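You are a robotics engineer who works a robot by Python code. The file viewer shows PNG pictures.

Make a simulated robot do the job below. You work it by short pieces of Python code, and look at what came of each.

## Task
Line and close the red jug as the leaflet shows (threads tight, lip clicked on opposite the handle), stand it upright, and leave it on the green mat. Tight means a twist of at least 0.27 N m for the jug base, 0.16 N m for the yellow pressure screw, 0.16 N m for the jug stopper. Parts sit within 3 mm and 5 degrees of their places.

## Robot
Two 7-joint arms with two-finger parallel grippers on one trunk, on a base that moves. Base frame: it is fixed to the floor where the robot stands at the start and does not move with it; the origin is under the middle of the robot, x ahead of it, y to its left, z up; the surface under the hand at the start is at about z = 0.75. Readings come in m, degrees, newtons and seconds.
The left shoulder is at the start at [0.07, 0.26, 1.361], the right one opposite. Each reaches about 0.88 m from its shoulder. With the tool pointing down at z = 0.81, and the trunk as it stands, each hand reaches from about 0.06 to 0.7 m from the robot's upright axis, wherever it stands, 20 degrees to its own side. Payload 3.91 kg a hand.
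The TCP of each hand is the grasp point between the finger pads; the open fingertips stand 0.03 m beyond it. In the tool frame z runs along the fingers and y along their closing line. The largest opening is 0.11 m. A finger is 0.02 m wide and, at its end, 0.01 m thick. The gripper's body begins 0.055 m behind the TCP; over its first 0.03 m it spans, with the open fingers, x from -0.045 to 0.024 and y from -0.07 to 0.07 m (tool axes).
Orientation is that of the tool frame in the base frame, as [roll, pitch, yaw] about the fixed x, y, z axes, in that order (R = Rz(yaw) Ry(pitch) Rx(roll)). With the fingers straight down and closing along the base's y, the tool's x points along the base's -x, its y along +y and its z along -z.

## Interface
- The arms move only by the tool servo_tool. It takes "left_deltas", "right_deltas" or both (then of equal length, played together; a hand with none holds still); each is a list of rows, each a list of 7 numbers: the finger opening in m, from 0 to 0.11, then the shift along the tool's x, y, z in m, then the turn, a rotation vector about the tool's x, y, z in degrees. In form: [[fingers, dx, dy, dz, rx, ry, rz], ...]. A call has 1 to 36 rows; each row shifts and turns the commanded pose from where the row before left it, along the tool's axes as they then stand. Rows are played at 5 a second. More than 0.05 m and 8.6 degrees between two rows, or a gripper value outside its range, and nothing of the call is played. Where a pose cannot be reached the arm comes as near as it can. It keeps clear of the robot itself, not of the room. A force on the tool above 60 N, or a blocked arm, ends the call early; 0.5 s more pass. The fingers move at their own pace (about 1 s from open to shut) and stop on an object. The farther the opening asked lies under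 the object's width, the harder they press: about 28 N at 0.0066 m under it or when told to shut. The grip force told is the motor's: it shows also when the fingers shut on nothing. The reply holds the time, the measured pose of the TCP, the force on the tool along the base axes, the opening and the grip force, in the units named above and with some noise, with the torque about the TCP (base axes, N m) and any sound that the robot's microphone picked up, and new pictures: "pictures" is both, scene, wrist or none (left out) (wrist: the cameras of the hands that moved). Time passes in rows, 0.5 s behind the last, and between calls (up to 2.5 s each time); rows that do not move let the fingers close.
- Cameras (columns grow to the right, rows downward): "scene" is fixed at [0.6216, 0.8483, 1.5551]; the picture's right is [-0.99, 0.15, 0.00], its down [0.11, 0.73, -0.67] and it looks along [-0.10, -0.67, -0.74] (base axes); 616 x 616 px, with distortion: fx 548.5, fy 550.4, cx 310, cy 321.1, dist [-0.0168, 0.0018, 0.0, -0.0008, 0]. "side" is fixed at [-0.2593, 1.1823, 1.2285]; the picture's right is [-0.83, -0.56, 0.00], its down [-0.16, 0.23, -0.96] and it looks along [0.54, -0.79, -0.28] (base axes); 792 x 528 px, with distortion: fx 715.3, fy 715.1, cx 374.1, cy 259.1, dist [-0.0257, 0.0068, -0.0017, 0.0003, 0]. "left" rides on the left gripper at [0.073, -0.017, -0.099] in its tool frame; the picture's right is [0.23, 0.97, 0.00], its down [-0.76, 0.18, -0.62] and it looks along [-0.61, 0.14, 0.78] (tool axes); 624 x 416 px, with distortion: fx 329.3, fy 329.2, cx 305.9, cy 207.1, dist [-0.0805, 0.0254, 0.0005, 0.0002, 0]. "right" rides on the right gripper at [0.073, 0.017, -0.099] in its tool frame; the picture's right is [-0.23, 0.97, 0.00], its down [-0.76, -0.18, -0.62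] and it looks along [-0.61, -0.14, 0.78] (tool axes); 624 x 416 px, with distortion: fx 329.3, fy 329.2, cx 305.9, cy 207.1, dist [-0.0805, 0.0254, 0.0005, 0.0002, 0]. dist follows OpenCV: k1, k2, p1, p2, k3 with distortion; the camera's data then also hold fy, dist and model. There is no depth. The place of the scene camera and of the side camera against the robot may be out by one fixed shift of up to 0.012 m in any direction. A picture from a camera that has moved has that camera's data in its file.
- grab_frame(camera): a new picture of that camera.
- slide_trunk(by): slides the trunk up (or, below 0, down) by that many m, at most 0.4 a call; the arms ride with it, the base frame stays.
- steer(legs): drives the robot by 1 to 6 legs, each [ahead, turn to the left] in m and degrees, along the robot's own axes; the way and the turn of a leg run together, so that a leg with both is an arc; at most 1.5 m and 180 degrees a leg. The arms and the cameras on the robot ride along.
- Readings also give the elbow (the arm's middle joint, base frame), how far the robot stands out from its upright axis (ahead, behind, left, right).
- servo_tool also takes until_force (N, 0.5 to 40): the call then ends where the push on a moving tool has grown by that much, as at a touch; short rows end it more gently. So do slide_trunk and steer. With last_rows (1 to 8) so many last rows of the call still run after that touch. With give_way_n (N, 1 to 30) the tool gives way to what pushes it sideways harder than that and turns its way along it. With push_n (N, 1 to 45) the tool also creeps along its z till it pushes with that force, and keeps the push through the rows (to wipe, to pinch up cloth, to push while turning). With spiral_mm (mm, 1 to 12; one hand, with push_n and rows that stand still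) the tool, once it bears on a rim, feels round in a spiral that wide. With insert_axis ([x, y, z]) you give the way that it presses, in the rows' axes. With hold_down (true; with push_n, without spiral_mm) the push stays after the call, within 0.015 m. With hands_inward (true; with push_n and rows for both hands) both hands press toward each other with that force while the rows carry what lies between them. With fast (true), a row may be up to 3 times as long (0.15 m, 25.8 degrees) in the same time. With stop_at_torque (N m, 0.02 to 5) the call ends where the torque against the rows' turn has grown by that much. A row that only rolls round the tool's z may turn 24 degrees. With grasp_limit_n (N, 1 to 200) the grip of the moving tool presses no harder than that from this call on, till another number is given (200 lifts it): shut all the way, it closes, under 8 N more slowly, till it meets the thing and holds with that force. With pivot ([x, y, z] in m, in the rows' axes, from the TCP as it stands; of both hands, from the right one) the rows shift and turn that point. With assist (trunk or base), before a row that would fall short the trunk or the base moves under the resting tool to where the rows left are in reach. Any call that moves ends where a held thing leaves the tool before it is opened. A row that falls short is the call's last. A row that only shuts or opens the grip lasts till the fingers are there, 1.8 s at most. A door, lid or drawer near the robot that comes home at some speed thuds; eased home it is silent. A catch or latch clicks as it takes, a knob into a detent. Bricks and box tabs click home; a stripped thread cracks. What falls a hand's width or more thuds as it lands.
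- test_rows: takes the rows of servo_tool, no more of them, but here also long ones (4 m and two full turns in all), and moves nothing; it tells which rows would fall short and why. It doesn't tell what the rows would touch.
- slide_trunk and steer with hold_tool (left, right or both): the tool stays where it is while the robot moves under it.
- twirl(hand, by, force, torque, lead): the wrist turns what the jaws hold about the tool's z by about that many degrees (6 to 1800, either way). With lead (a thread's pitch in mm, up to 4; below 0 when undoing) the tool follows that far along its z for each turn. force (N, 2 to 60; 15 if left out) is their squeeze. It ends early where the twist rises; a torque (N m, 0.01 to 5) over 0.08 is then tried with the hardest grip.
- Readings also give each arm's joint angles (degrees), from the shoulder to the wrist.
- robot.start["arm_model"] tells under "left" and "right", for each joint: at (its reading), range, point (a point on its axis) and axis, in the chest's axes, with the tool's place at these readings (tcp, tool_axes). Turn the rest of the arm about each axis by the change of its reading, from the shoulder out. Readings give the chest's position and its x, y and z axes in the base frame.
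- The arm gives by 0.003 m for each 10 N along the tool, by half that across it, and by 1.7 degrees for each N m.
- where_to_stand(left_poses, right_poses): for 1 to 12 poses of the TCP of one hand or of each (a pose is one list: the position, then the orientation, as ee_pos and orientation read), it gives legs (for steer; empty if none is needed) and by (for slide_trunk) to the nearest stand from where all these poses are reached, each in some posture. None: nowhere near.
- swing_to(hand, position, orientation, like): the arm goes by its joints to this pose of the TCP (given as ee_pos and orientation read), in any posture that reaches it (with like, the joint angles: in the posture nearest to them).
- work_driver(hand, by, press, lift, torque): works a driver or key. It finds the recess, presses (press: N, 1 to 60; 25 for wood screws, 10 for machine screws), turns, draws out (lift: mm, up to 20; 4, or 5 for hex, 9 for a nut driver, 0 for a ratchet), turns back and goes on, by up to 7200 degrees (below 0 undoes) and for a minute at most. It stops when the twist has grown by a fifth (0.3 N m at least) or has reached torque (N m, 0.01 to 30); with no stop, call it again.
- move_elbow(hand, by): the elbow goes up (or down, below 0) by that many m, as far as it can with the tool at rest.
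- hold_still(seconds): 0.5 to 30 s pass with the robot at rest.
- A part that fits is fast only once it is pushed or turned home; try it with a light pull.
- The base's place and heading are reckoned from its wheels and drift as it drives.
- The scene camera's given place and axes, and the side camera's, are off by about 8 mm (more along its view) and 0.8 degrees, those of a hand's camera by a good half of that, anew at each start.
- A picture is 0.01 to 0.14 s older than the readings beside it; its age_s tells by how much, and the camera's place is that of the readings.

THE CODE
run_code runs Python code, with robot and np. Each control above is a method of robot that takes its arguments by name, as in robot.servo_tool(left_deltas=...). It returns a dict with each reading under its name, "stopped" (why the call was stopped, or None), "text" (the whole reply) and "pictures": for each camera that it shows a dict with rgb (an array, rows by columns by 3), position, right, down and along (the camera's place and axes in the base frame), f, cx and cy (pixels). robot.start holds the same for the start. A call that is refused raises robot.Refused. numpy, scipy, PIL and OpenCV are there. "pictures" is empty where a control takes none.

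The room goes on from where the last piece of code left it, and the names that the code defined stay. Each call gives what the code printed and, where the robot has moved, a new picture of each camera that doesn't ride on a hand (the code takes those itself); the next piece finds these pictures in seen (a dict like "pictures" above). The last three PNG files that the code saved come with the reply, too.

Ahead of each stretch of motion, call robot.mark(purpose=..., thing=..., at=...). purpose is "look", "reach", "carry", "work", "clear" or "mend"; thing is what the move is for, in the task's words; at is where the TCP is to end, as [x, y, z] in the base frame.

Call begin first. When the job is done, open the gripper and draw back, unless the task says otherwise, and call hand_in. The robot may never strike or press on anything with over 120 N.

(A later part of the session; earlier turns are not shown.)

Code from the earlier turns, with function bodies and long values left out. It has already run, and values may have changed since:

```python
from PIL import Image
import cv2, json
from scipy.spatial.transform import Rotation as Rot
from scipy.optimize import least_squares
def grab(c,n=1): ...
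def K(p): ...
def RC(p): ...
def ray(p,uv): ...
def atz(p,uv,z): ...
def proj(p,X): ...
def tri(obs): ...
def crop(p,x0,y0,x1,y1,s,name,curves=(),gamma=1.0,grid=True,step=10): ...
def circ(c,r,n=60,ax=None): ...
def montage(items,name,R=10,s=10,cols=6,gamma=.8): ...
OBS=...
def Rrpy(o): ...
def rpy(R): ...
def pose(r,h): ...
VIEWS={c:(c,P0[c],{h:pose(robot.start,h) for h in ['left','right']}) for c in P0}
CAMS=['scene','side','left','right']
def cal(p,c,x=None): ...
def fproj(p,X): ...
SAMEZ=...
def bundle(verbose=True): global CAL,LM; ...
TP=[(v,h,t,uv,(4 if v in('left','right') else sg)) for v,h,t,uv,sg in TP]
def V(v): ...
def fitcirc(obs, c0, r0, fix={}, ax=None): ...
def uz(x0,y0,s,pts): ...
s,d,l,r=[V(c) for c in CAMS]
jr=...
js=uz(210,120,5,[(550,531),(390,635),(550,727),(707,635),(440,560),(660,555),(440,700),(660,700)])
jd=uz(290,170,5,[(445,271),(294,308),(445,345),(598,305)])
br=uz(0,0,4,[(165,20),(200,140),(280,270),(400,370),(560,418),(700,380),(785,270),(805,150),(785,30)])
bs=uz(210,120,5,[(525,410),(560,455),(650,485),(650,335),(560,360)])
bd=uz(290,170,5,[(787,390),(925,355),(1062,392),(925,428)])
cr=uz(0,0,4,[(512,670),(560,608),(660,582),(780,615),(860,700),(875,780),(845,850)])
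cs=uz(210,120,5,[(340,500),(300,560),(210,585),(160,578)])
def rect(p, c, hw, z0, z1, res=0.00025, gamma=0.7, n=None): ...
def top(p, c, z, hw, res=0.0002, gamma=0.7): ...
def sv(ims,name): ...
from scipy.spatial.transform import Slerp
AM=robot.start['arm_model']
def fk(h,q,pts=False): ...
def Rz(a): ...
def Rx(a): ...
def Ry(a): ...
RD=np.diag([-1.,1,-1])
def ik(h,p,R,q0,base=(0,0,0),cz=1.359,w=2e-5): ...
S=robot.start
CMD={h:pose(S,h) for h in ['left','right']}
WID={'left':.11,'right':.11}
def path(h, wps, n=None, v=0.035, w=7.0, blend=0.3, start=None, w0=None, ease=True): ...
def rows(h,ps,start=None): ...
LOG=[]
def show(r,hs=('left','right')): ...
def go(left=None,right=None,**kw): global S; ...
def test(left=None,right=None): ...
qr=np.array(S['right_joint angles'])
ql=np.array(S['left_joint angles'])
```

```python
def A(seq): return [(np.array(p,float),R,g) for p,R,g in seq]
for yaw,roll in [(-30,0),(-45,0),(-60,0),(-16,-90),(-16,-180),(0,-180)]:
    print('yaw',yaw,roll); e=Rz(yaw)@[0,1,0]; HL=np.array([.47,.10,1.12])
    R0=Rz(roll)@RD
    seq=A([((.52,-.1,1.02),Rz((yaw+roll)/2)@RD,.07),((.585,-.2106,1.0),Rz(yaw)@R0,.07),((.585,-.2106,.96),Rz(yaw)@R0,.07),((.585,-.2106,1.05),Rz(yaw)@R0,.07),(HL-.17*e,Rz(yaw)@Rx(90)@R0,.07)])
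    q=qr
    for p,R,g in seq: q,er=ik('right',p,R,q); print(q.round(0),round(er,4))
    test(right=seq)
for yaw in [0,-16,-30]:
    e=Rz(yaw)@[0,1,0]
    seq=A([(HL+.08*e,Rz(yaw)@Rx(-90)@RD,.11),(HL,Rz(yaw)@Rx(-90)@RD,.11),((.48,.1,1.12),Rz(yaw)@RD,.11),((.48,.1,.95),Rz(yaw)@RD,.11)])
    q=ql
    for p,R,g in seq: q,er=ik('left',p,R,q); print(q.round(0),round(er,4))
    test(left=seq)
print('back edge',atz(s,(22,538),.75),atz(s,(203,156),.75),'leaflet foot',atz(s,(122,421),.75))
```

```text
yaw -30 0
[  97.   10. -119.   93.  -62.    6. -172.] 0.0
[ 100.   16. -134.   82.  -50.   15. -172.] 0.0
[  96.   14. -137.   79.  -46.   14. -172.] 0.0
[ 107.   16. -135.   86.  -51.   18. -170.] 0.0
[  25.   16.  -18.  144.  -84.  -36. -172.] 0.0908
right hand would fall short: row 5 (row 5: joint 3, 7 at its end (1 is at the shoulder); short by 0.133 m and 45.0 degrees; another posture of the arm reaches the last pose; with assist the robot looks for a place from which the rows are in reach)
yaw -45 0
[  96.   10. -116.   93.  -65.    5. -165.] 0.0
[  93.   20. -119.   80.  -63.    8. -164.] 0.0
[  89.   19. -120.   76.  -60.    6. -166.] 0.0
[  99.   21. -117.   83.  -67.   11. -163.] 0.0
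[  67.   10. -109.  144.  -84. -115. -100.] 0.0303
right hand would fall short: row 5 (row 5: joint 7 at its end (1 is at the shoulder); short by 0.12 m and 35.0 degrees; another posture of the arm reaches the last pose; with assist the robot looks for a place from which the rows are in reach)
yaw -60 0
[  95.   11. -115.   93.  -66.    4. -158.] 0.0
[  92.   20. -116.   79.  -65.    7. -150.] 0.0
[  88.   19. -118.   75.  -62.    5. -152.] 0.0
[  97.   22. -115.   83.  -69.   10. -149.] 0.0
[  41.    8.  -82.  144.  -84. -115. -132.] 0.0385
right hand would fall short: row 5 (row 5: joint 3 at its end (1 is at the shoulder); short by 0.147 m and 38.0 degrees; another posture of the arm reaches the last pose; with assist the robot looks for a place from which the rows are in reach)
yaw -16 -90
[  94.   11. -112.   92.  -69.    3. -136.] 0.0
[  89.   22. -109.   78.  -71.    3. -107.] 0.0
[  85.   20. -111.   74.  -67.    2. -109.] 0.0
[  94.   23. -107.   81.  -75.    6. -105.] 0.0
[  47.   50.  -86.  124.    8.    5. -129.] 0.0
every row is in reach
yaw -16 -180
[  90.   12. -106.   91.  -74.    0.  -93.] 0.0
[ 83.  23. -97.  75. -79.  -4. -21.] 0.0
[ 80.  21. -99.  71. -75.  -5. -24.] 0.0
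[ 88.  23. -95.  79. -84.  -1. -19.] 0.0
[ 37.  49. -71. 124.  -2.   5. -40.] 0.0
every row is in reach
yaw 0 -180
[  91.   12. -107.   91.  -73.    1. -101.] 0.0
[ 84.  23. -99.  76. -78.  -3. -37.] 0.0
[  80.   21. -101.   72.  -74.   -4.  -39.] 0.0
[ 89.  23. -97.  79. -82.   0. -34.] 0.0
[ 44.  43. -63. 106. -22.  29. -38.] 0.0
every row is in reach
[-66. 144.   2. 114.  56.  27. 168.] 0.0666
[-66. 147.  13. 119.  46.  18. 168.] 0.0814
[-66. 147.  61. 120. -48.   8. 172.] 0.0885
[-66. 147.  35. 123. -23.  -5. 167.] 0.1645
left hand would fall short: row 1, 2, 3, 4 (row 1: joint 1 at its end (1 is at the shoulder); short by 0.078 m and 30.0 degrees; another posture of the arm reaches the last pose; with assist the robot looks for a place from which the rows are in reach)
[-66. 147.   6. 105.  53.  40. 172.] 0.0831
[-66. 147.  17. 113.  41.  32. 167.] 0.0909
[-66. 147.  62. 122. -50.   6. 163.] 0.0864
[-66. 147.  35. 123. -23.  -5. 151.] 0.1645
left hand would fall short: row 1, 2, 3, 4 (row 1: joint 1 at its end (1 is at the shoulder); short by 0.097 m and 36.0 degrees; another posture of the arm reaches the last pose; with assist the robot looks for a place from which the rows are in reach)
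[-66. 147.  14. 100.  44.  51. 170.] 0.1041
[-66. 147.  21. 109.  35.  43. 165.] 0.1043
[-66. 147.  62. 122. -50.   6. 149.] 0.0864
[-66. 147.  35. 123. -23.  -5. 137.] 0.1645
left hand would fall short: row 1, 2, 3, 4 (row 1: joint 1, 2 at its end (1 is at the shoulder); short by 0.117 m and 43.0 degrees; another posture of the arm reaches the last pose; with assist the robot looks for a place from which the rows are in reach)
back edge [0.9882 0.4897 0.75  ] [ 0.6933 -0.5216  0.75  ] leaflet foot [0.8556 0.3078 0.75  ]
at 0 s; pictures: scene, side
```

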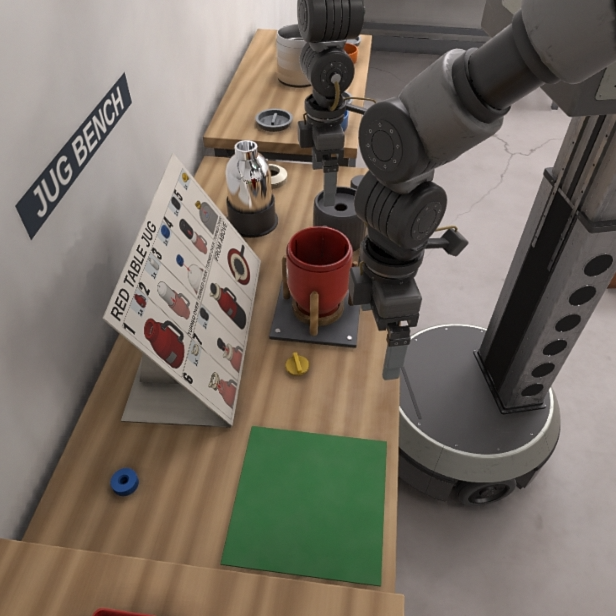

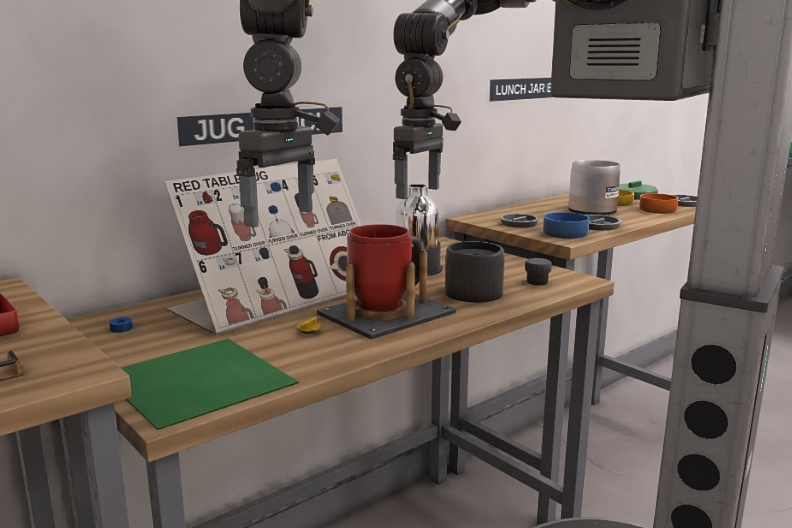

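```python
rng=np.random.default_rng(0)
def sols(h,p,R,n=25,**k):
    lo,hi=np.array(AM[h]['range']).T; o=[]
    for i in range(n):
        q,e=ik(h,p,R,rng.uniform(lo,hi),w=2e-6,**k)
        if e<.001: o.append((np.min(np.minimum(q-lo,hi-q)),q))
    o.sort(key=lambda x:-x[0]); return o
yaw=0;e=Rz(yaw)@[0,1,0]
for roll in [0,180]:
    print('roll',roll)
    for m,q in sols('left',HL+.12*e,Rz(yaw)@Rx(-90)@Rz(roll)@RD)[:8]: print(round(m),q.round(0),fk('left',q,True)[2][3]+[0,0,1.359])
    print('down 1.12')
    for m,q in sols('left',(.48,.1,1.12),Rz(roll)@RD)[:6]: print(round(m),q.round(0),fk('left',q,True)[2][3]+[0,0,1.359])
```

```text
roll 0
27 [ 51.  61. -77. 101. -10.  51. 145.] [0.2355 0.5779 1.2344]
12 [  79.   58. -124.  100.   27.   50.  160.] [0.2823 0.5688 1.2999]
11 [  80.   58. -126.  100.   29.   50.  161.] [0.2852 0.5674 1.3026]
11 [ 25.  41. -13.  94. -73.  39. 120.] [0.2197 0.5009 1.107 ]
down 1.12
roll 180
45 [ 33.  55. -43.  99. -39.  48. -47.] [0.2173 0.5574 1.1751]
44 [ 38.  58. -54. 100. -29.  50. -43.] [0.2218 0.5675 1.1966]
44 [ 38.  58. -54. 100. -29.  50. -43.] [0.2218 0.5675 1.1966]
44 [ 48.  61. -72. 100. -14.  51. -36.] [0.2325 0.5767 1.2275]
43 [  66.   62. -101.  101.    8.   51.  -27.] [0.2557 0.5784 1.2688]
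43 [ 62.  62. -94. 101.   3.  51. -30.] [0.2493 0.5792 1.2593]
43 [ 59.  62. -90. 101.   0.  51. -31.] [0.246  0.5793 1.2539]
39 [  70.   61. -108.  100.   14.   51.  -25.] [0.2625 0.5768 1.2779]
down 1.12
26 [ 114.   11. -121.  109.  -58.   14.    6.] [0.4211 0.3042 1.4959]
25 [ 114.   10. -122.  109.  -57.   14.    6.] [0.42   0.3022 1.4993]
23 [ 116.    9. -124.  109.  -54.   15.    7.] [0.417  0.2967 1.508 ]
16 [ 120.    7. -131.  110.  -46.   17.    9.] [0.4085 0.2802 1.5293]
14 [ 107.   14. -110.  108.  -70.   11.    3.] [0.4313 0.3211 1.4575]
7 [ 102.   15. -103.  107.  -77.    9.    2.] [0.4361 0.3276 1.4322]
at 0 s; pictures: none, as the robot has not moved
```

```python
RF=np.diag([1.,-1,-1])   # fingers down, camera on the far side
robot.mark(purpose='reach',thing='liner',at=[.585,-.2106,.961])
ps=path('right',[((.521,-.106,1.018),Rz(-90)@RD,.09),((.585,-.2106,1.01),RF,.07)],w=7.9)
test(right=ps); print(len(ps))
go(right=ps)
print(S['text'])
def snap(tag,cams,n=6):
    for c in cams: VIEWS[c+tag]=(c,grab(c,n),{h:pose(S,h) for h in ['left','right']})
snap('1',['right','scene','side'])
crop(V('right1'),0,0,624,416,2,'a.png',[circ((.585,-.2106,.95),.0225),circ((.3911,-.1213,.85),.0576),circ((.4802,.1005,.919),.0555)],step=20)
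```

```text
every row is in reach
25
t 5.8 stopped: None
  right [0.5852, -0.2102, 1.0087] [180.0, 0.2, -0.3] F [0.0, 0.0, -0.1] M [0.0, 0.01, 0.0] w 0.0688 0.1 q [91.1, 21.4, -111.6, 79.1, -69.4, 5.1, -31.3] err mm [ 0.2  0.4 -1.3]
   {"right joints allow a turn about the tool's z of": [210.0, -150.0]}
time: 5.8
left_ee_pos: [0.4535, 0.4038, 1.0334]
left_orientation: [179.9, 0.0, -179.9]
left_force: [0.3, -0.3, -0.6]
left_moment: [0.0, -0.01, -0.03]
left_width: 0.1099
left_finger_force: 0.1
left_joint angles: [-60.7, 137.6, 22.8, 112.8, -40.1, 4.1, 149.2]
left_elbow: [0.3355, 0.5064, 1.4739]
right_ee_pos: [0.5852, -0.2102, 1.0087]
right_orientation: [180.0, 0.2, -0.3]
right_force: [0.0, 0.0, -0.1]
right_moment: [0.0, 0.01, 0.0]
right_width: 0.0688
right_finger_force: 0.1
right_joint angles: [91.1, 21.4, -111.6, 79.1, -69.4, 5.1, -31.3]
right_elbow: [0.434, -0.3746, 1.3537]
right joints allow a turn about the tool's z of: [210.0, -150.0]
trunk travel left (down, up): [-0.871, 0.069]
robot x, y, heading: [0.0008, 0.0029, 0.2]
stands out: [0.685, 0.284, 0.59, 0.451]
chest position: [0.0008, 0.0013, 1.359]
chest axes: [[1.0, 0.0, -0.0002], [0.0, 1.0, -0.0003], [0.0002, 0.0003, 1.0]]
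at 6 s; pictures: scene, side, a.png
```

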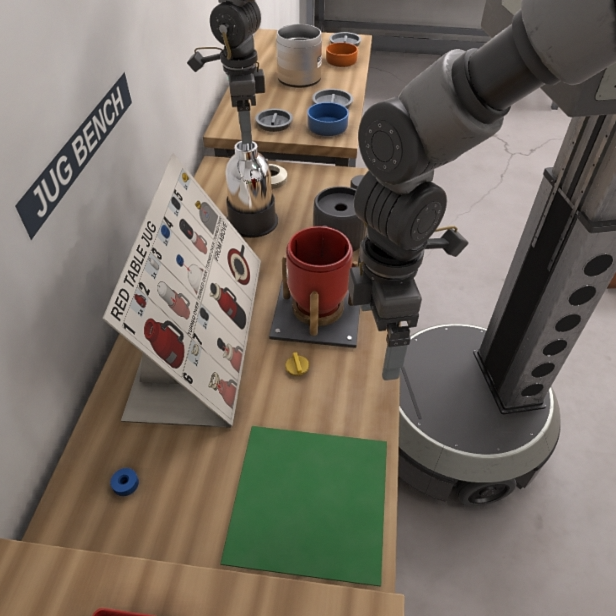

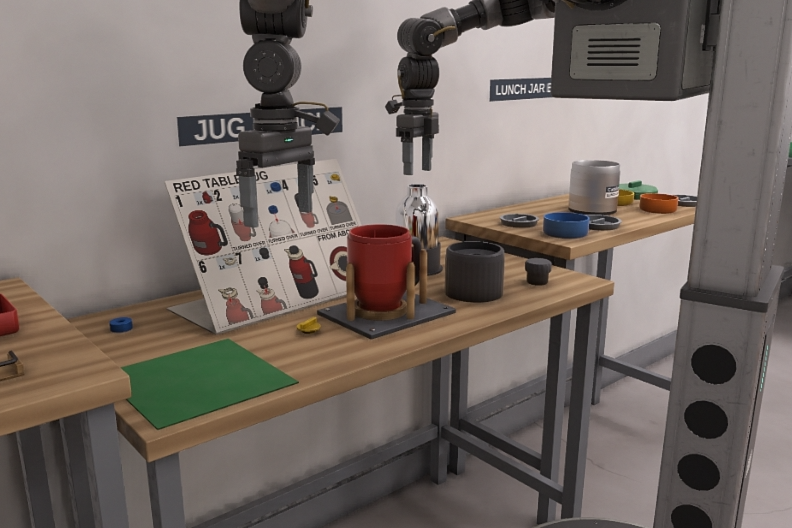

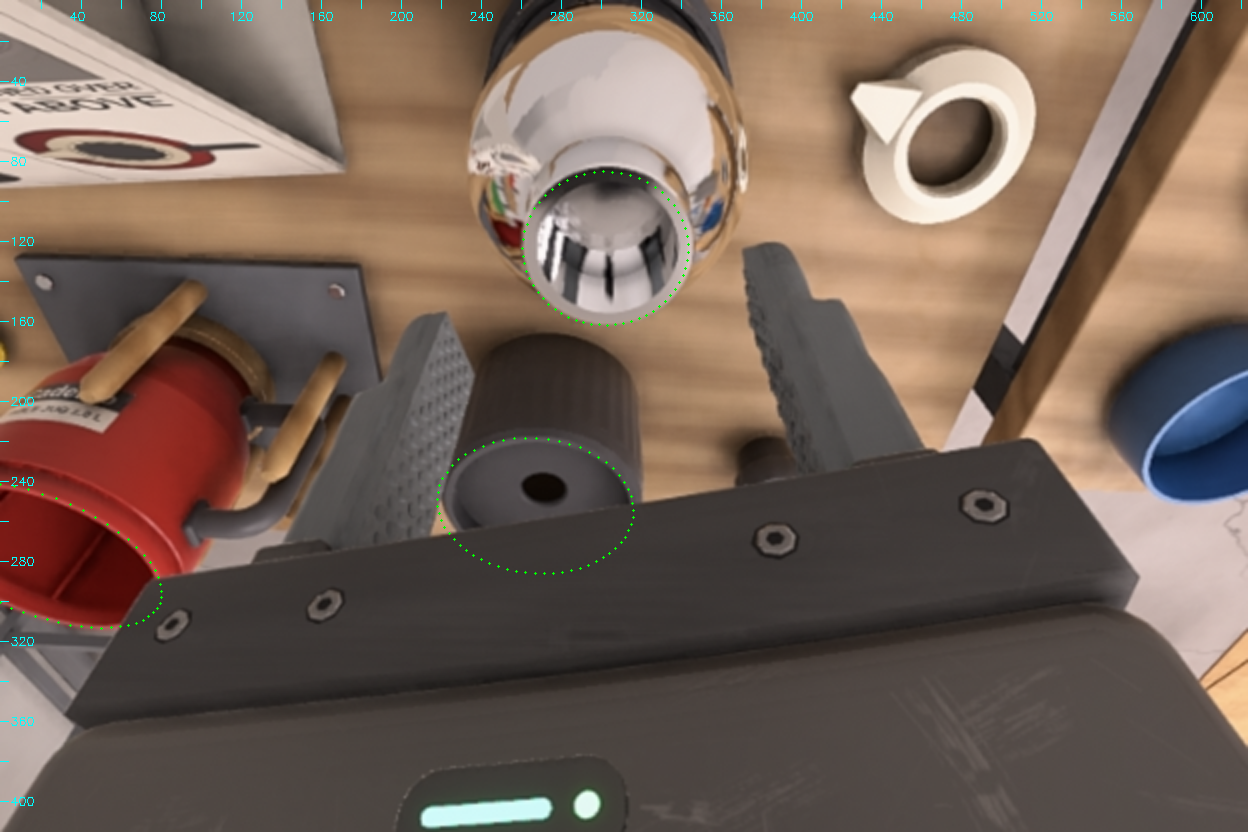

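```python
new={'bolt1':{'right1':(21.7,140.7)},'bolt3':{'right1':(167.8,145.3),'right':(293.2,109.3)},'pl1':{'right1':(7.5,128.5)},'pl3':{'right1':(179.5,132.8),'right':(281,119.7)},
'leafBR':{'right1':(171.5,85.5)},'hole':{'right1':(271.7,243.3)},'spoutA':{'right1':(460,44.8),'right':(57.5,200.3)},'spoutB':{'right1':(443.3,70.3),'right':(57.7,182.5)},'spoutT':{'right1':(427,44.5),'right':(80.7,199.7)},'post1':{},}
montage([(k+' '+c,VIEWS[c][1],uv) for k,o in new.items() for c,uv in o.items()],'a.png')
sv([crop(V('right1'),220,0,530,170,4,None)],'b.png')
sv([crop(V('side1'),390,130,450,210,8,None),crop(V('scene1'),215,100,275,180,8,None)],'c.png')
```

```text
at 6 s; pictures: a.png, b.png, c.png
```

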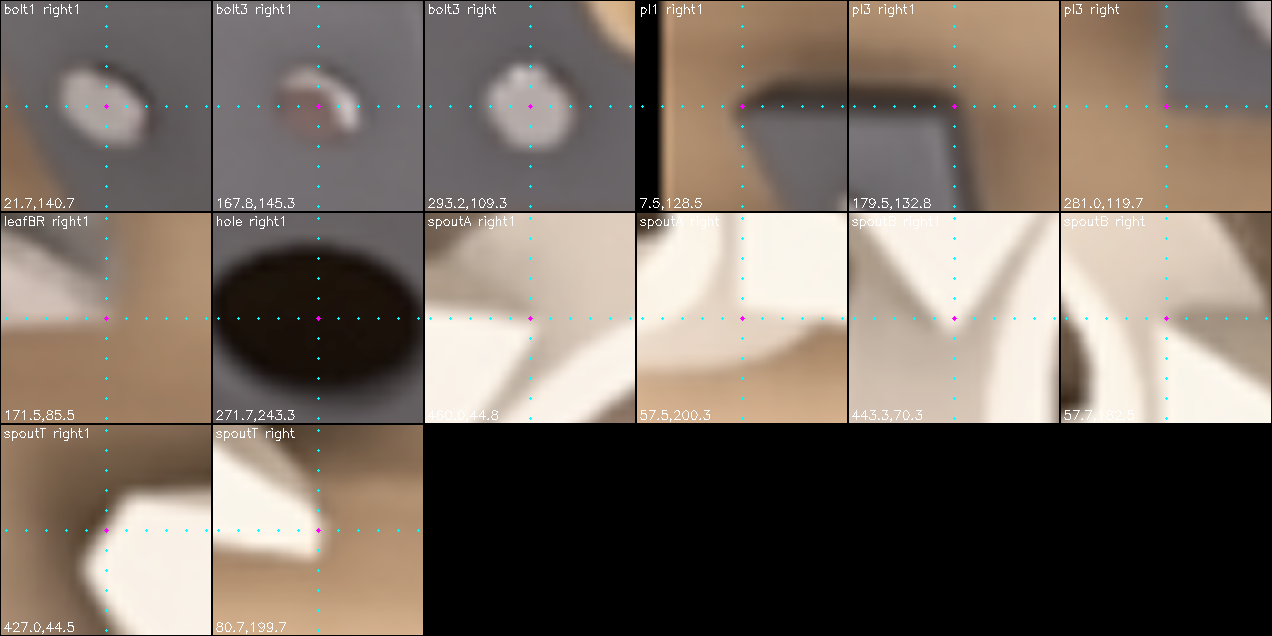

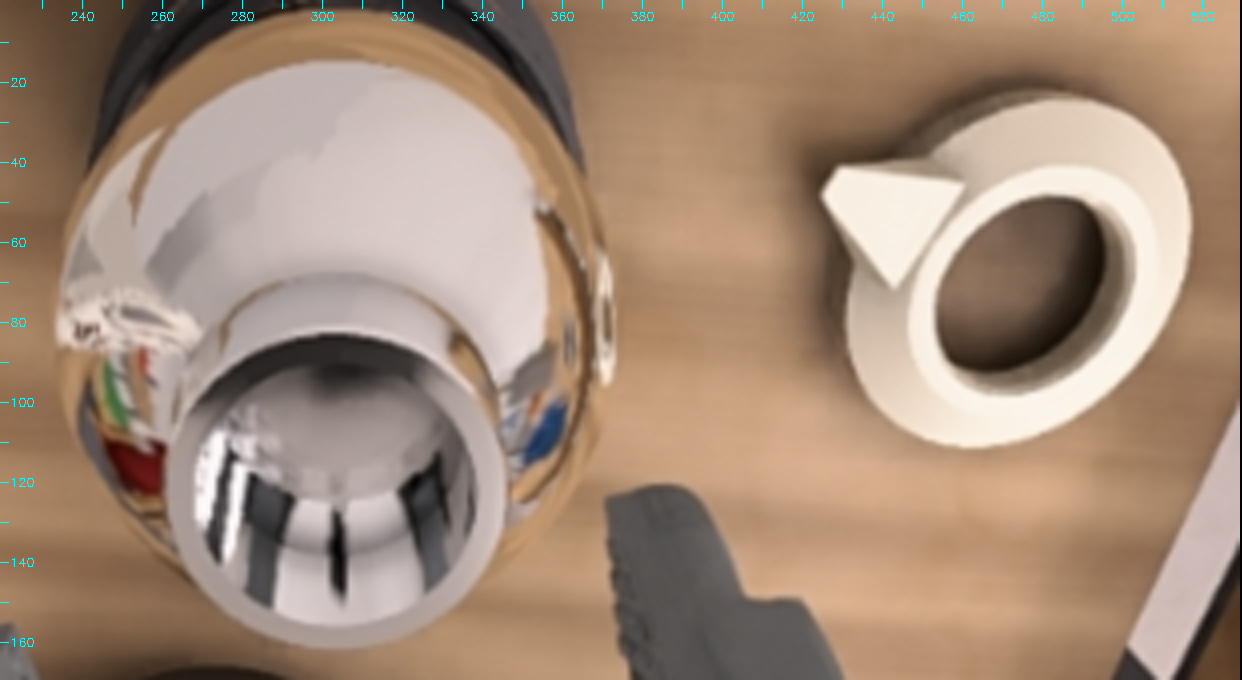

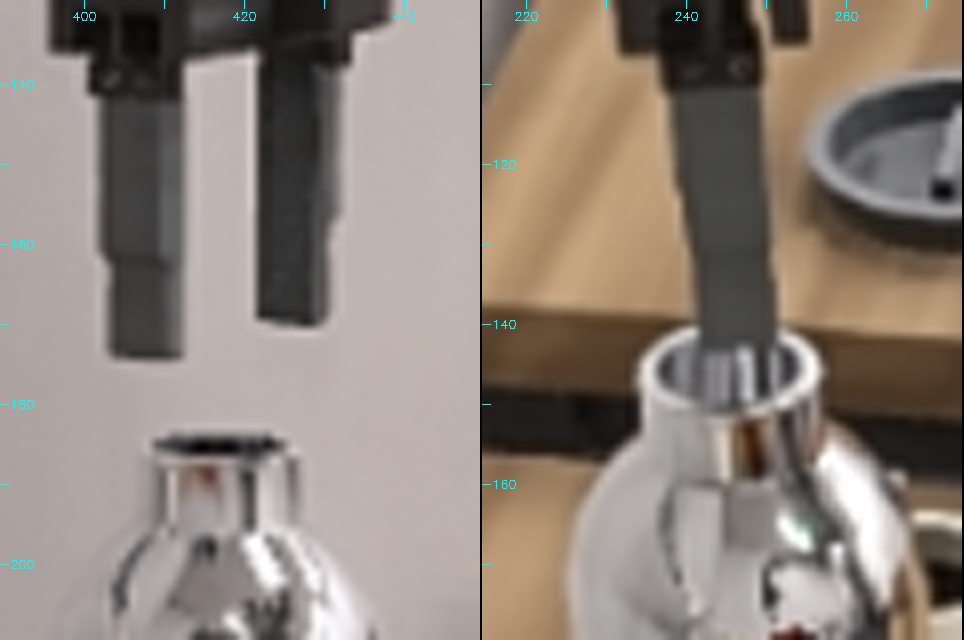

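```python
new={'bolt1':{'right1':(21.6,140.7)},'bolt3':{'right1':(167.6,145.3),'right':(293.2,109.4)},'pl1':{'right1':(6.9,129.2)},'pl3':{'right1':(178.7,133.8),'right':(280.5,120)},
'leafBR':{'right1':(172,85.8)},'hole':{'right1':(271.7,243.6)},'spoutA':{'right1':(461,45.3),'right':(57,199.6)},'spoutB':{'right1':(443,71.9),'right':(57.2,182.2)},'spoutT':{'right1':(426.8,44.3),'right':(81,200.9)}}
def add(new):
    for k,o in new.items(): OBS.setdefault(k,{}).update(o)
add(new); SAMEZ[1].append('bolt3'); SAMEZ[2].append('pl3'); SAMEZ.append(['spoutA','spoutB'])
TP+=[('side1','right',(0,-.0394,.03),(407.7,174),.7),('side1','right',(0,.0394,.03),(425.9,169.7),.7),('scene1','right',(0,-.044,.03),(246.4,143),.7)]
bundle(False)
s,d,l,r=[V(c) for c in CAMS]; r1=V('right1')
m1=uz(220,0,4,[(335,332),(440,365),(506,490),(455,605),(335,648),(215,605),(164,490),(230,365)])
ms=[(215+(a-482)/8-.5,100+b/8-.5) for a,b in [(640,372),(823,372),(731,418),(680,331),(785,333)]]
print('mouth',fitcirc([(r1,m1),(s,ms)],(.585,-.21,.95),.0225))
print('mouth',fitcirc([(r1,m1)],(.585,-.21,.95),.0225,{2:LM['liner'][2]}),LM['liner'])
li1=uz(220,0,4,[(1060,193),(1115,210),(1137,265),(1100,350),(1000,395),(950,375),(935,320),(975,235)])
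li0=uz(0,0,4,[(38,700),(60,675),(100,668),(160,690),(200,740),(190,778),(150,790),(80,765)])
print('lip hole',fitcirc([(r1,li1),(r,li0)],(.52,-.38,.776),.025))
for k in ['spoutA','spoutB','spoutT','hole','pl1','pl2','pl3','blue','yel1','yel2','matA']: print(k,LM[k])
print('jug rim',fitcirc([(r,jr),(s,js),(d,jd)],(.48,.1,.91),.048)); print('base rim',fitcirc([(r,br),(s,bs),(d,bd)],(.39,-.12,.84),.048))
```

```text
cost 28.52509865397208 113
scene [ -1.0356   2.3483 -10.716 ] [ 0.0479 -0.6247 -0.05  ] sd [2.6036 2.3395 2.9397] [0.1416 0.1493 0.1341]
side [-0.598  -8.8637  1.0199] [-0.053   0.3195 -0.331 ] sd [2.861  2.3779 3.8599] [0.1027 0.1192 0.1242]
left [-1.7373  3.449   4.0417] [-0.0949 -0.034   0.6781] sd [1.1159 1.0749 0.972 ] [0.1803 0.1784 0.1093]
right [ 2.2598  3.2894 -8.792 ] [-0.1066 -0.2405 -0.0193] sd [0.7953 1.0955 0.9933] [0.1693 0.1021 0.1169]
  res left(-0.01, -0.055, 0.03) scene [0.6011 0.8528]
  res right(-0.01, -0.055, 0.03) right [0.4388 1.7716]
  res right(0.01, 0.055, 0.03) right [-3.6323  0.6967]
  res right(-0.01, 0.055, 0.03) right [-2.7342  1.4298]
  res left(0.01, -0.055, 0.03) left [3.3573 0.9773]
  res left(-0.01, -0.055, 0.03) left [2.8932 3.5018]
  res left(0.01, 0.055, 0.03) left [-1.7815 -0.6393]
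  res left(-0.01, 0.055, 0.03) left [-3.233   1.2291]
mouth (array([ 0.5845, -0.2118,  0.9475,  0.0237]), 0.23032656665565285)
mouth (array([ 0.585 , -0.212 ,  0.9486,  0.0235]), 0.18368732451769104) [ 0.5846 -0.211   0.9486]
lip hole (array([ 0.5226, -0.3841,  0.772 ,  0.0257]), 0.9287576246797045)
spoutA [ 0.5553 -0.3655  0.7722]
spoutB [ 0.5321 -0.3475  0.7719]
spoutT [ 0.5641 -0.3307  0.7755]
hole [ 0.3904 -0.1256  0.8315]
pl1 [0.5851 0.1621 0.758 ]
pl2 [0.4246 0.2097 0.758 ]
pl3 [ 0.5255 -0.0432  0.7579]
blue [0.8427 0.4244 0.7641]
yel1 [0.5438 0.2192 0.7706]
yel2 [0.5399 0.2614 0.7716]
matA [0.6364 0.3517 0.7514]
jug rim (array([0.48  , 0.1015, 0.92  , 0.0549]), 1.5987241509823271)
base rim (array([ 0.3906, -0.1214,  0.8494,  0.058 ]), 0.5888878251978203)
at 6 s; pictures: none, as the robot has not moved
```

```python
p,R=pose(S,'right'); print(R.T@(VIEWS['right1'][1]['position']-p), RC(VIEWS['right1'][1])@R)
def stay(h,g,n=1): return [(CMD[h][0],CMD[h][1],g)]*n
go(right=path('right',[((.5847,-.2120,.9605),RF,.062)],v=.018))
go(right=stay('right',0.0,3),grasp_limit_n=24)
if 0.040<S['right_width']<0.05:
    robot.mark(purpose='carry',thing='liner',at=[.47,-.07,1.12])
    go(right=path('right',[((.5847,-.2120,1.045),RF,0)],v=.02))
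    snap('2',['right','scene','side'])
    sv([rect(V('side2'),(.5847,-.212),.07,.79,1.03),rect(V('scene2'),(.5847,-.212),.07,.79,1.03)],'a.png')
```

```text
[ 0.0724  0.0167 -0.1007] [[-0.2263  0.9741 -0.0014]
 [-0.7619 -0.1779 -0.6228]
 [-0.6069 -0.1399  0.7824]]
t 7.2 stopped: None
  right [0.584, -0.2106, 0.9607] [179.9, 0.1, -0.3] F [-0.1, 0.0, -0.4] M [0.02, 0.0, 0.0] w 0.0632 0.1 q [86.1, 20.1, -113.2, 74.7, -65.5, 2.7, -33.9] err mm [-0.7  1.4  0.2]
   {"right joints allow a turn about the tool's z of": [210.0, -150.0]}
t 9.0 stopped: None
  right [0.5839, -0.2105, 0.9602] [179.8, 0.2, -0.3] F [0.1, 0.4, 0.3] M [0.01, 0.05, -0.01] w 0.049 21.6 q [86.1, 20.1, -113.2, 74.6, -65.6, 2.8, -33.9] err mm [-0.8  1.5 -0.3]
   {'left_mean force': [0.01, 0.1, 0.13], 'right_mean force': [-0.01, -0.22, -0.08], "right joints allow a turn about the tool's z of": [210.0, -150.0]}
t 10.9 stopped: None
  right [0.5839, -0.2112, 1.045] [179.8, 0.2, -0.3] F [0.3, -0.2, -2.8] M [-0.03, 0.04, -0.02] w 0.049 21.7 q [95.8, 21.8, -113.3, 82.2, -70.0, 8.2, -29.1] err mm [-0.8  0.8  0. ]
   {"right joints allow a turn about the tool's z of": [200.0, -150.0]}
at 11 s; pictures: scene, side, a.png
```

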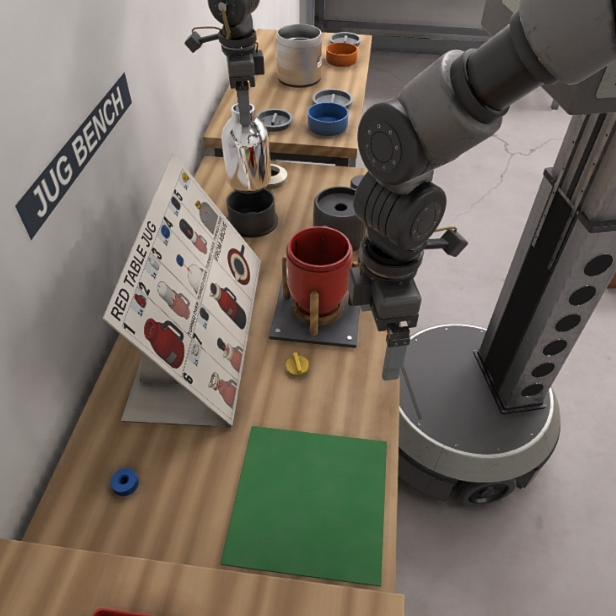

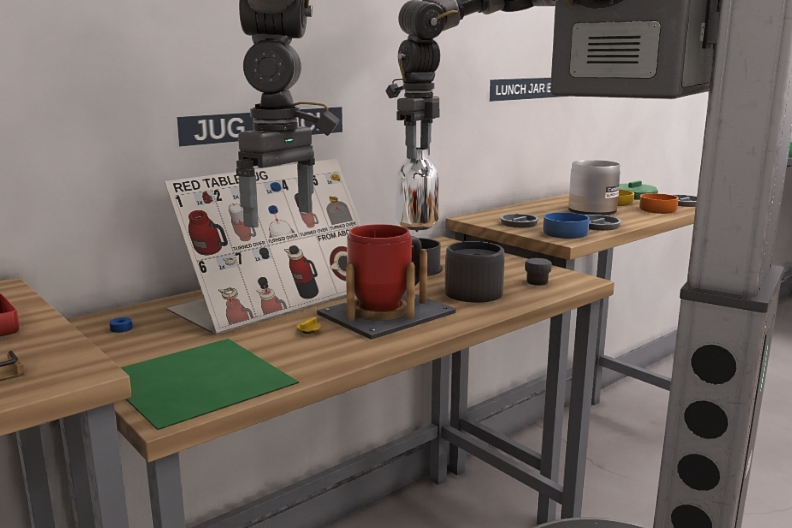

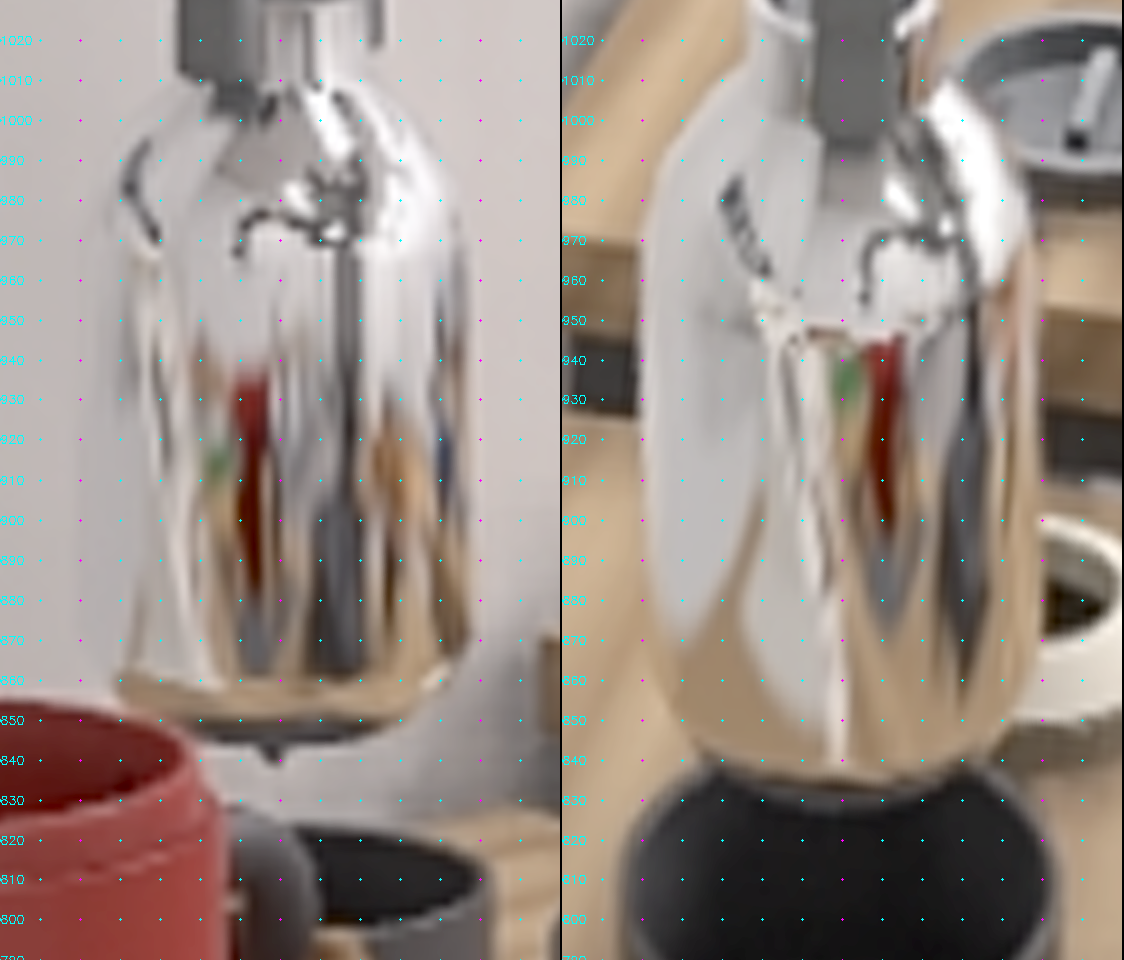

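```python
gi=uz(270,0,4,[(632,168),(645,215),(625,270),(590,298),(545,308),(510,298)])
go_=uz(270,0,4,[(675,160),(686,215),(665,280),(615,328),(550,349),(500,335)])
print('gasket inner',fitcirc([(r,gi)],(.48,.1015,.785),.02,{0:.48,1:.1015}),'outer',fitcirc([(r,go_)],(.48,.1015,.785),.03,{0:.48,1:.1015}))
crop(r,340,0,580,200,5,'a.png',[circ((.48,.1015,.919),.0555),circ((.48,.1015,.785),.028),circ((.48,.1015,.906),.061)],gamma=.6)
HR=np.array([.48,-.08,1.12]); RHR=Rx(90)@RF; RHL=Rx(-90)@RF
ps=path('right',[((.55,-.19,1.10),Rx(35)@RF,0),(HR,RHR,0)],w=5.5)
test(right=ps)
for p,R,g in ps: print(p,p+R@[0,0,.2])
q0=np.array(S['left_joint angles'])
pre=HR+[0,.182+.075,0]
q1,er=ik('left',pre,RHL,[62,62,-94,101,3,51,-30]);print(q1,er)
for a in np.linspace(0,1,11):
    p,R,J=fk('left',q0+(q1-q0)*a,True); print(p+[0,0,1.359],R[:,2],J[3]+[0,0,1.359])
```

```text
gasket inner (array([0.48  , 0.1015, 0.7811, 0.0199]), 0.519533588948749) outer (array([0.48  , 0.1015, 0.7865, 0.0279]), 0.552300640684326)
every row is in reach
[ 0.583  -0.2109  1.0477] [ 0.583  -0.2048  0.8478]
[ 0.5793 -0.2086  1.0535] [ 0.5793 -0.1896  0.8544]
[ 0.5741 -0.2053  1.0618] [ 0.5741 -0.1681  0.8653]
[ 0.5689 -0.202   1.0701] [ 0.5689 -0.1469  0.8779]
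[ 0.5636 -0.1986  1.0784] [ 0.5636 -0.1261  0.892 ]
[ 0.5584 -0.1952  1.0866] [ 0.5584 -0.1058  0.9076]
[ 0.5528 -0.1903  1.0935] [ 0.5528 -0.0848  0.9235]
[ 0.5469 -0.1835  1.0987] [ 0.5469 -0.0629  0.9392]
[ 0.5406 -0.175   1.1024] [ 0.5406 -0.0402  0.9546]
[ 0.5339 -0.1647  1.1046] [ 0.5339 -0.0169  0.9698]
[ 0.5272 -0.1542  1.1065] [0.5272 0.0054 0.9859]
[ 0.5205 -0.1436  1.1084] [0.5205 0.0263 1.003 ]
[ 0.5138 -0.1331  1.1104] [0.5138 0.0459 1.021 ]
[ 0.5071 -0.1225  1.1123] [0.5071 0.0639 1.0397]
[ 0.5003 -0.112   1.1142] [0.5003 0.0803 1.0591]
[ 0.4936 -0.1014  1.1161] [0.4936 0.0951 1.0789]
[ 0.4869 -0.0909  1.118 ] [0.4869 0.1082 1.0991]
[ 0.4822 -0.0835  1.1194] [0.4822 0.1164 1.1133]
[ 0.48 -0.08  1.12] [0.48 0.12 1.12]
[ 61.9391  57.0436 -93.6866 101.3436   2.8859  45.7213 -29.0892] 8.156616115984475e-07
[0.4533 0.4031 1.0304] [-0.0004  0.0014 -1.    ] [0.3356 0.5057 1.4733]
[0.4472 0.4695 1.0638] [ 0.0704 -0.0526 -0.9961] [0.2748 0.5475 1.4984]
[0.4297 0.5132 1.081 ] [ 0.1531 -0.1474 -0.9772] [0.2123 0.5824 1.4999]
[0.4117 0.5321 1.0814] [ 0.246  -0.2729 -0.9301] [0.1567 0.6095 1.479 ]
[0.4021 0.5257 1.0699] [ 0.3374 -0.4164 -0.8442] [0.1157 0.628  1.4402]
[0.4051 0.4961 1.055 ] [ 0.4091 -0.5648 -0.7167] [0.0947 0.6375 1.3901]
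[0.42   0.4471 1.0452] [ 0.4407 -0.7055 -0.555 ] [0.0962 0.638  1.3373]
[0.4416 0.3841 1.0469] [ 0.4166 -0.8272 -0.3771] [0.1197 0.6299 1.2901]
[0.4627 0.3134 1.0621] [ 0.3298 -0.9208 -0.2081] [0.1613 0.6137 1.2562]
[0.4766 0.2422 1.0884] [ 0.1854 -0.9798 -0.0746] [0.215  0.5903 1.2413]
[0.48  0.177 1.12 ] [-0. -1.  0.] [0.2732 0.5607 1.2484]
at 11 s; pictures: scene, side, a.png
```

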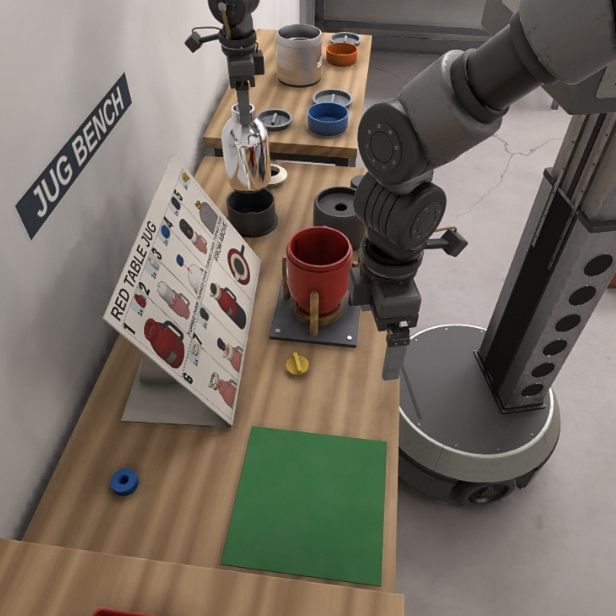

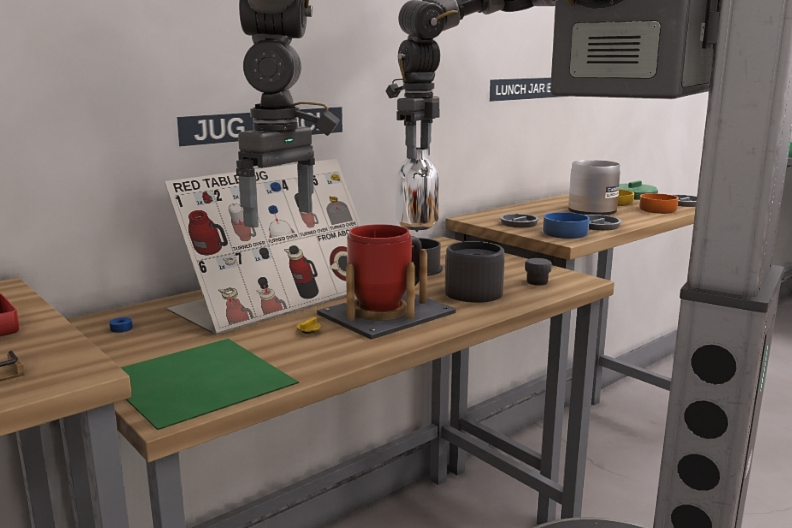

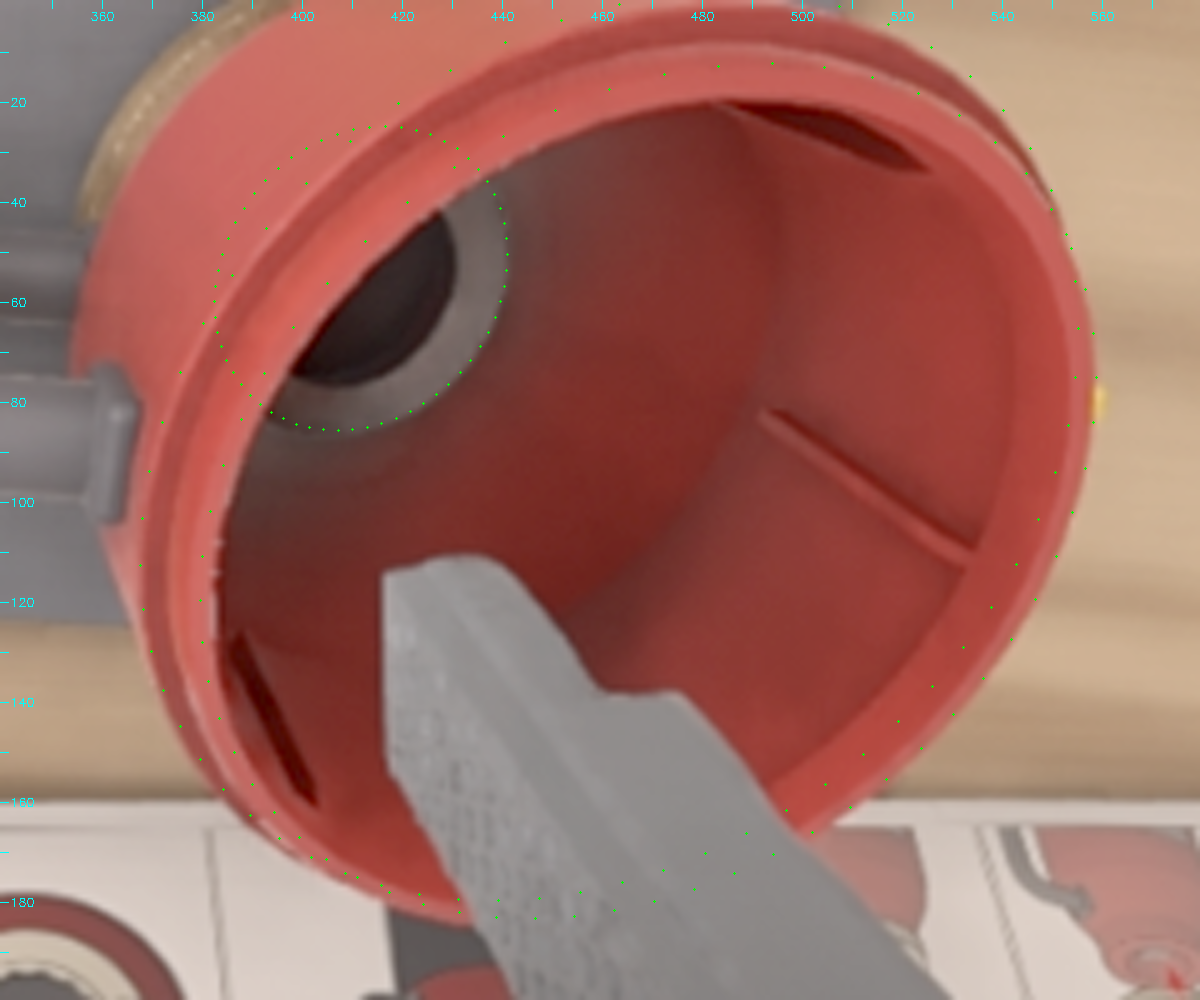

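```python
robot.mark(purpose='carry',thing='liner',at=list(HR))
go(right=path('right',[((.535,-.195,1.11),Rx(35)@RF,0),(HR,RHR,0)],w=5.5))
if not S['stopped'] and S['right_width']>.04:
    pre=HR+[0,.28,-.002]
    robot.mark(purpose='reach',thing='liner',at=list(HR+[0,.182,0]))
    q1,er=ik('left',pre,RHL,[66,62,-101,101,8,51,-27])
    S=robot.swing_to(hand='left',position=[float(x) for x in pre],orientation=[float(x) for x in rpy(RHL)],like=[float(x) for x in q1])
    CMD['left']=(pre,RHL); show(S)
    snap('3',['left','right','scene','side'])
    def liner_curves(p,R):
        return [circ(p+R@[0,0,z],rr,40,R[:,2]) for z,rr in [(.075,.0495),(.172,.0495),(.197,.005),(.207,.002)]]
    cv=liner_curves(*pose(S,'right'))
    sv([crop(V('left3'),0,0,624,416,2,None,cv,step=20)],'a.png')
    sv([crop(V('side3'),280,20,500,190,6,None,cv)],'b.png')
```

```text
t 15.1 stopped: None
  right [0.4793, -0.0809, 1.1204] [-90.3, 0.0, -0.3] F [-0.9, 0.4, -3.1] M [-0.35, 0.02, -0.02] w 0.0486 22.2 q [56.0, 46.7, -83.8, 104.4, -5.1, 31.9, -32.4] err mm [-0.7 -0.9  0.4]
   {"right joints allow a turn about the tool's z of": [220.0, -150.0]}
t 19.9 stopped: None
  left [0.4798, 0.1993, 1.1173] [90.1, 0.1, -0.2] F [0.3, -0.2, 0.2] M [-0.01, -0.04, 0.0] w 0.1099 0.0 q [63.7, 58.8, -97.1, 99.6, 5.3, 49.4, -28.3] err mm [-0.2 -0.7 -0.7]
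  right [0.4799, -0.0797, 1.1204] [-90.0, -0.1, -0.3] F [0.3, -0.2, -3.4] M [-0.33, 0.01, -0.03] w 0.0486 21.9 q [57.0, 46.7, -85.8, 104.4, -3.2, 32.1, -31.8] err mm [-0.1  0.3  0.4]
at 20 s; pictures: scene, side, a.png, b.png
```

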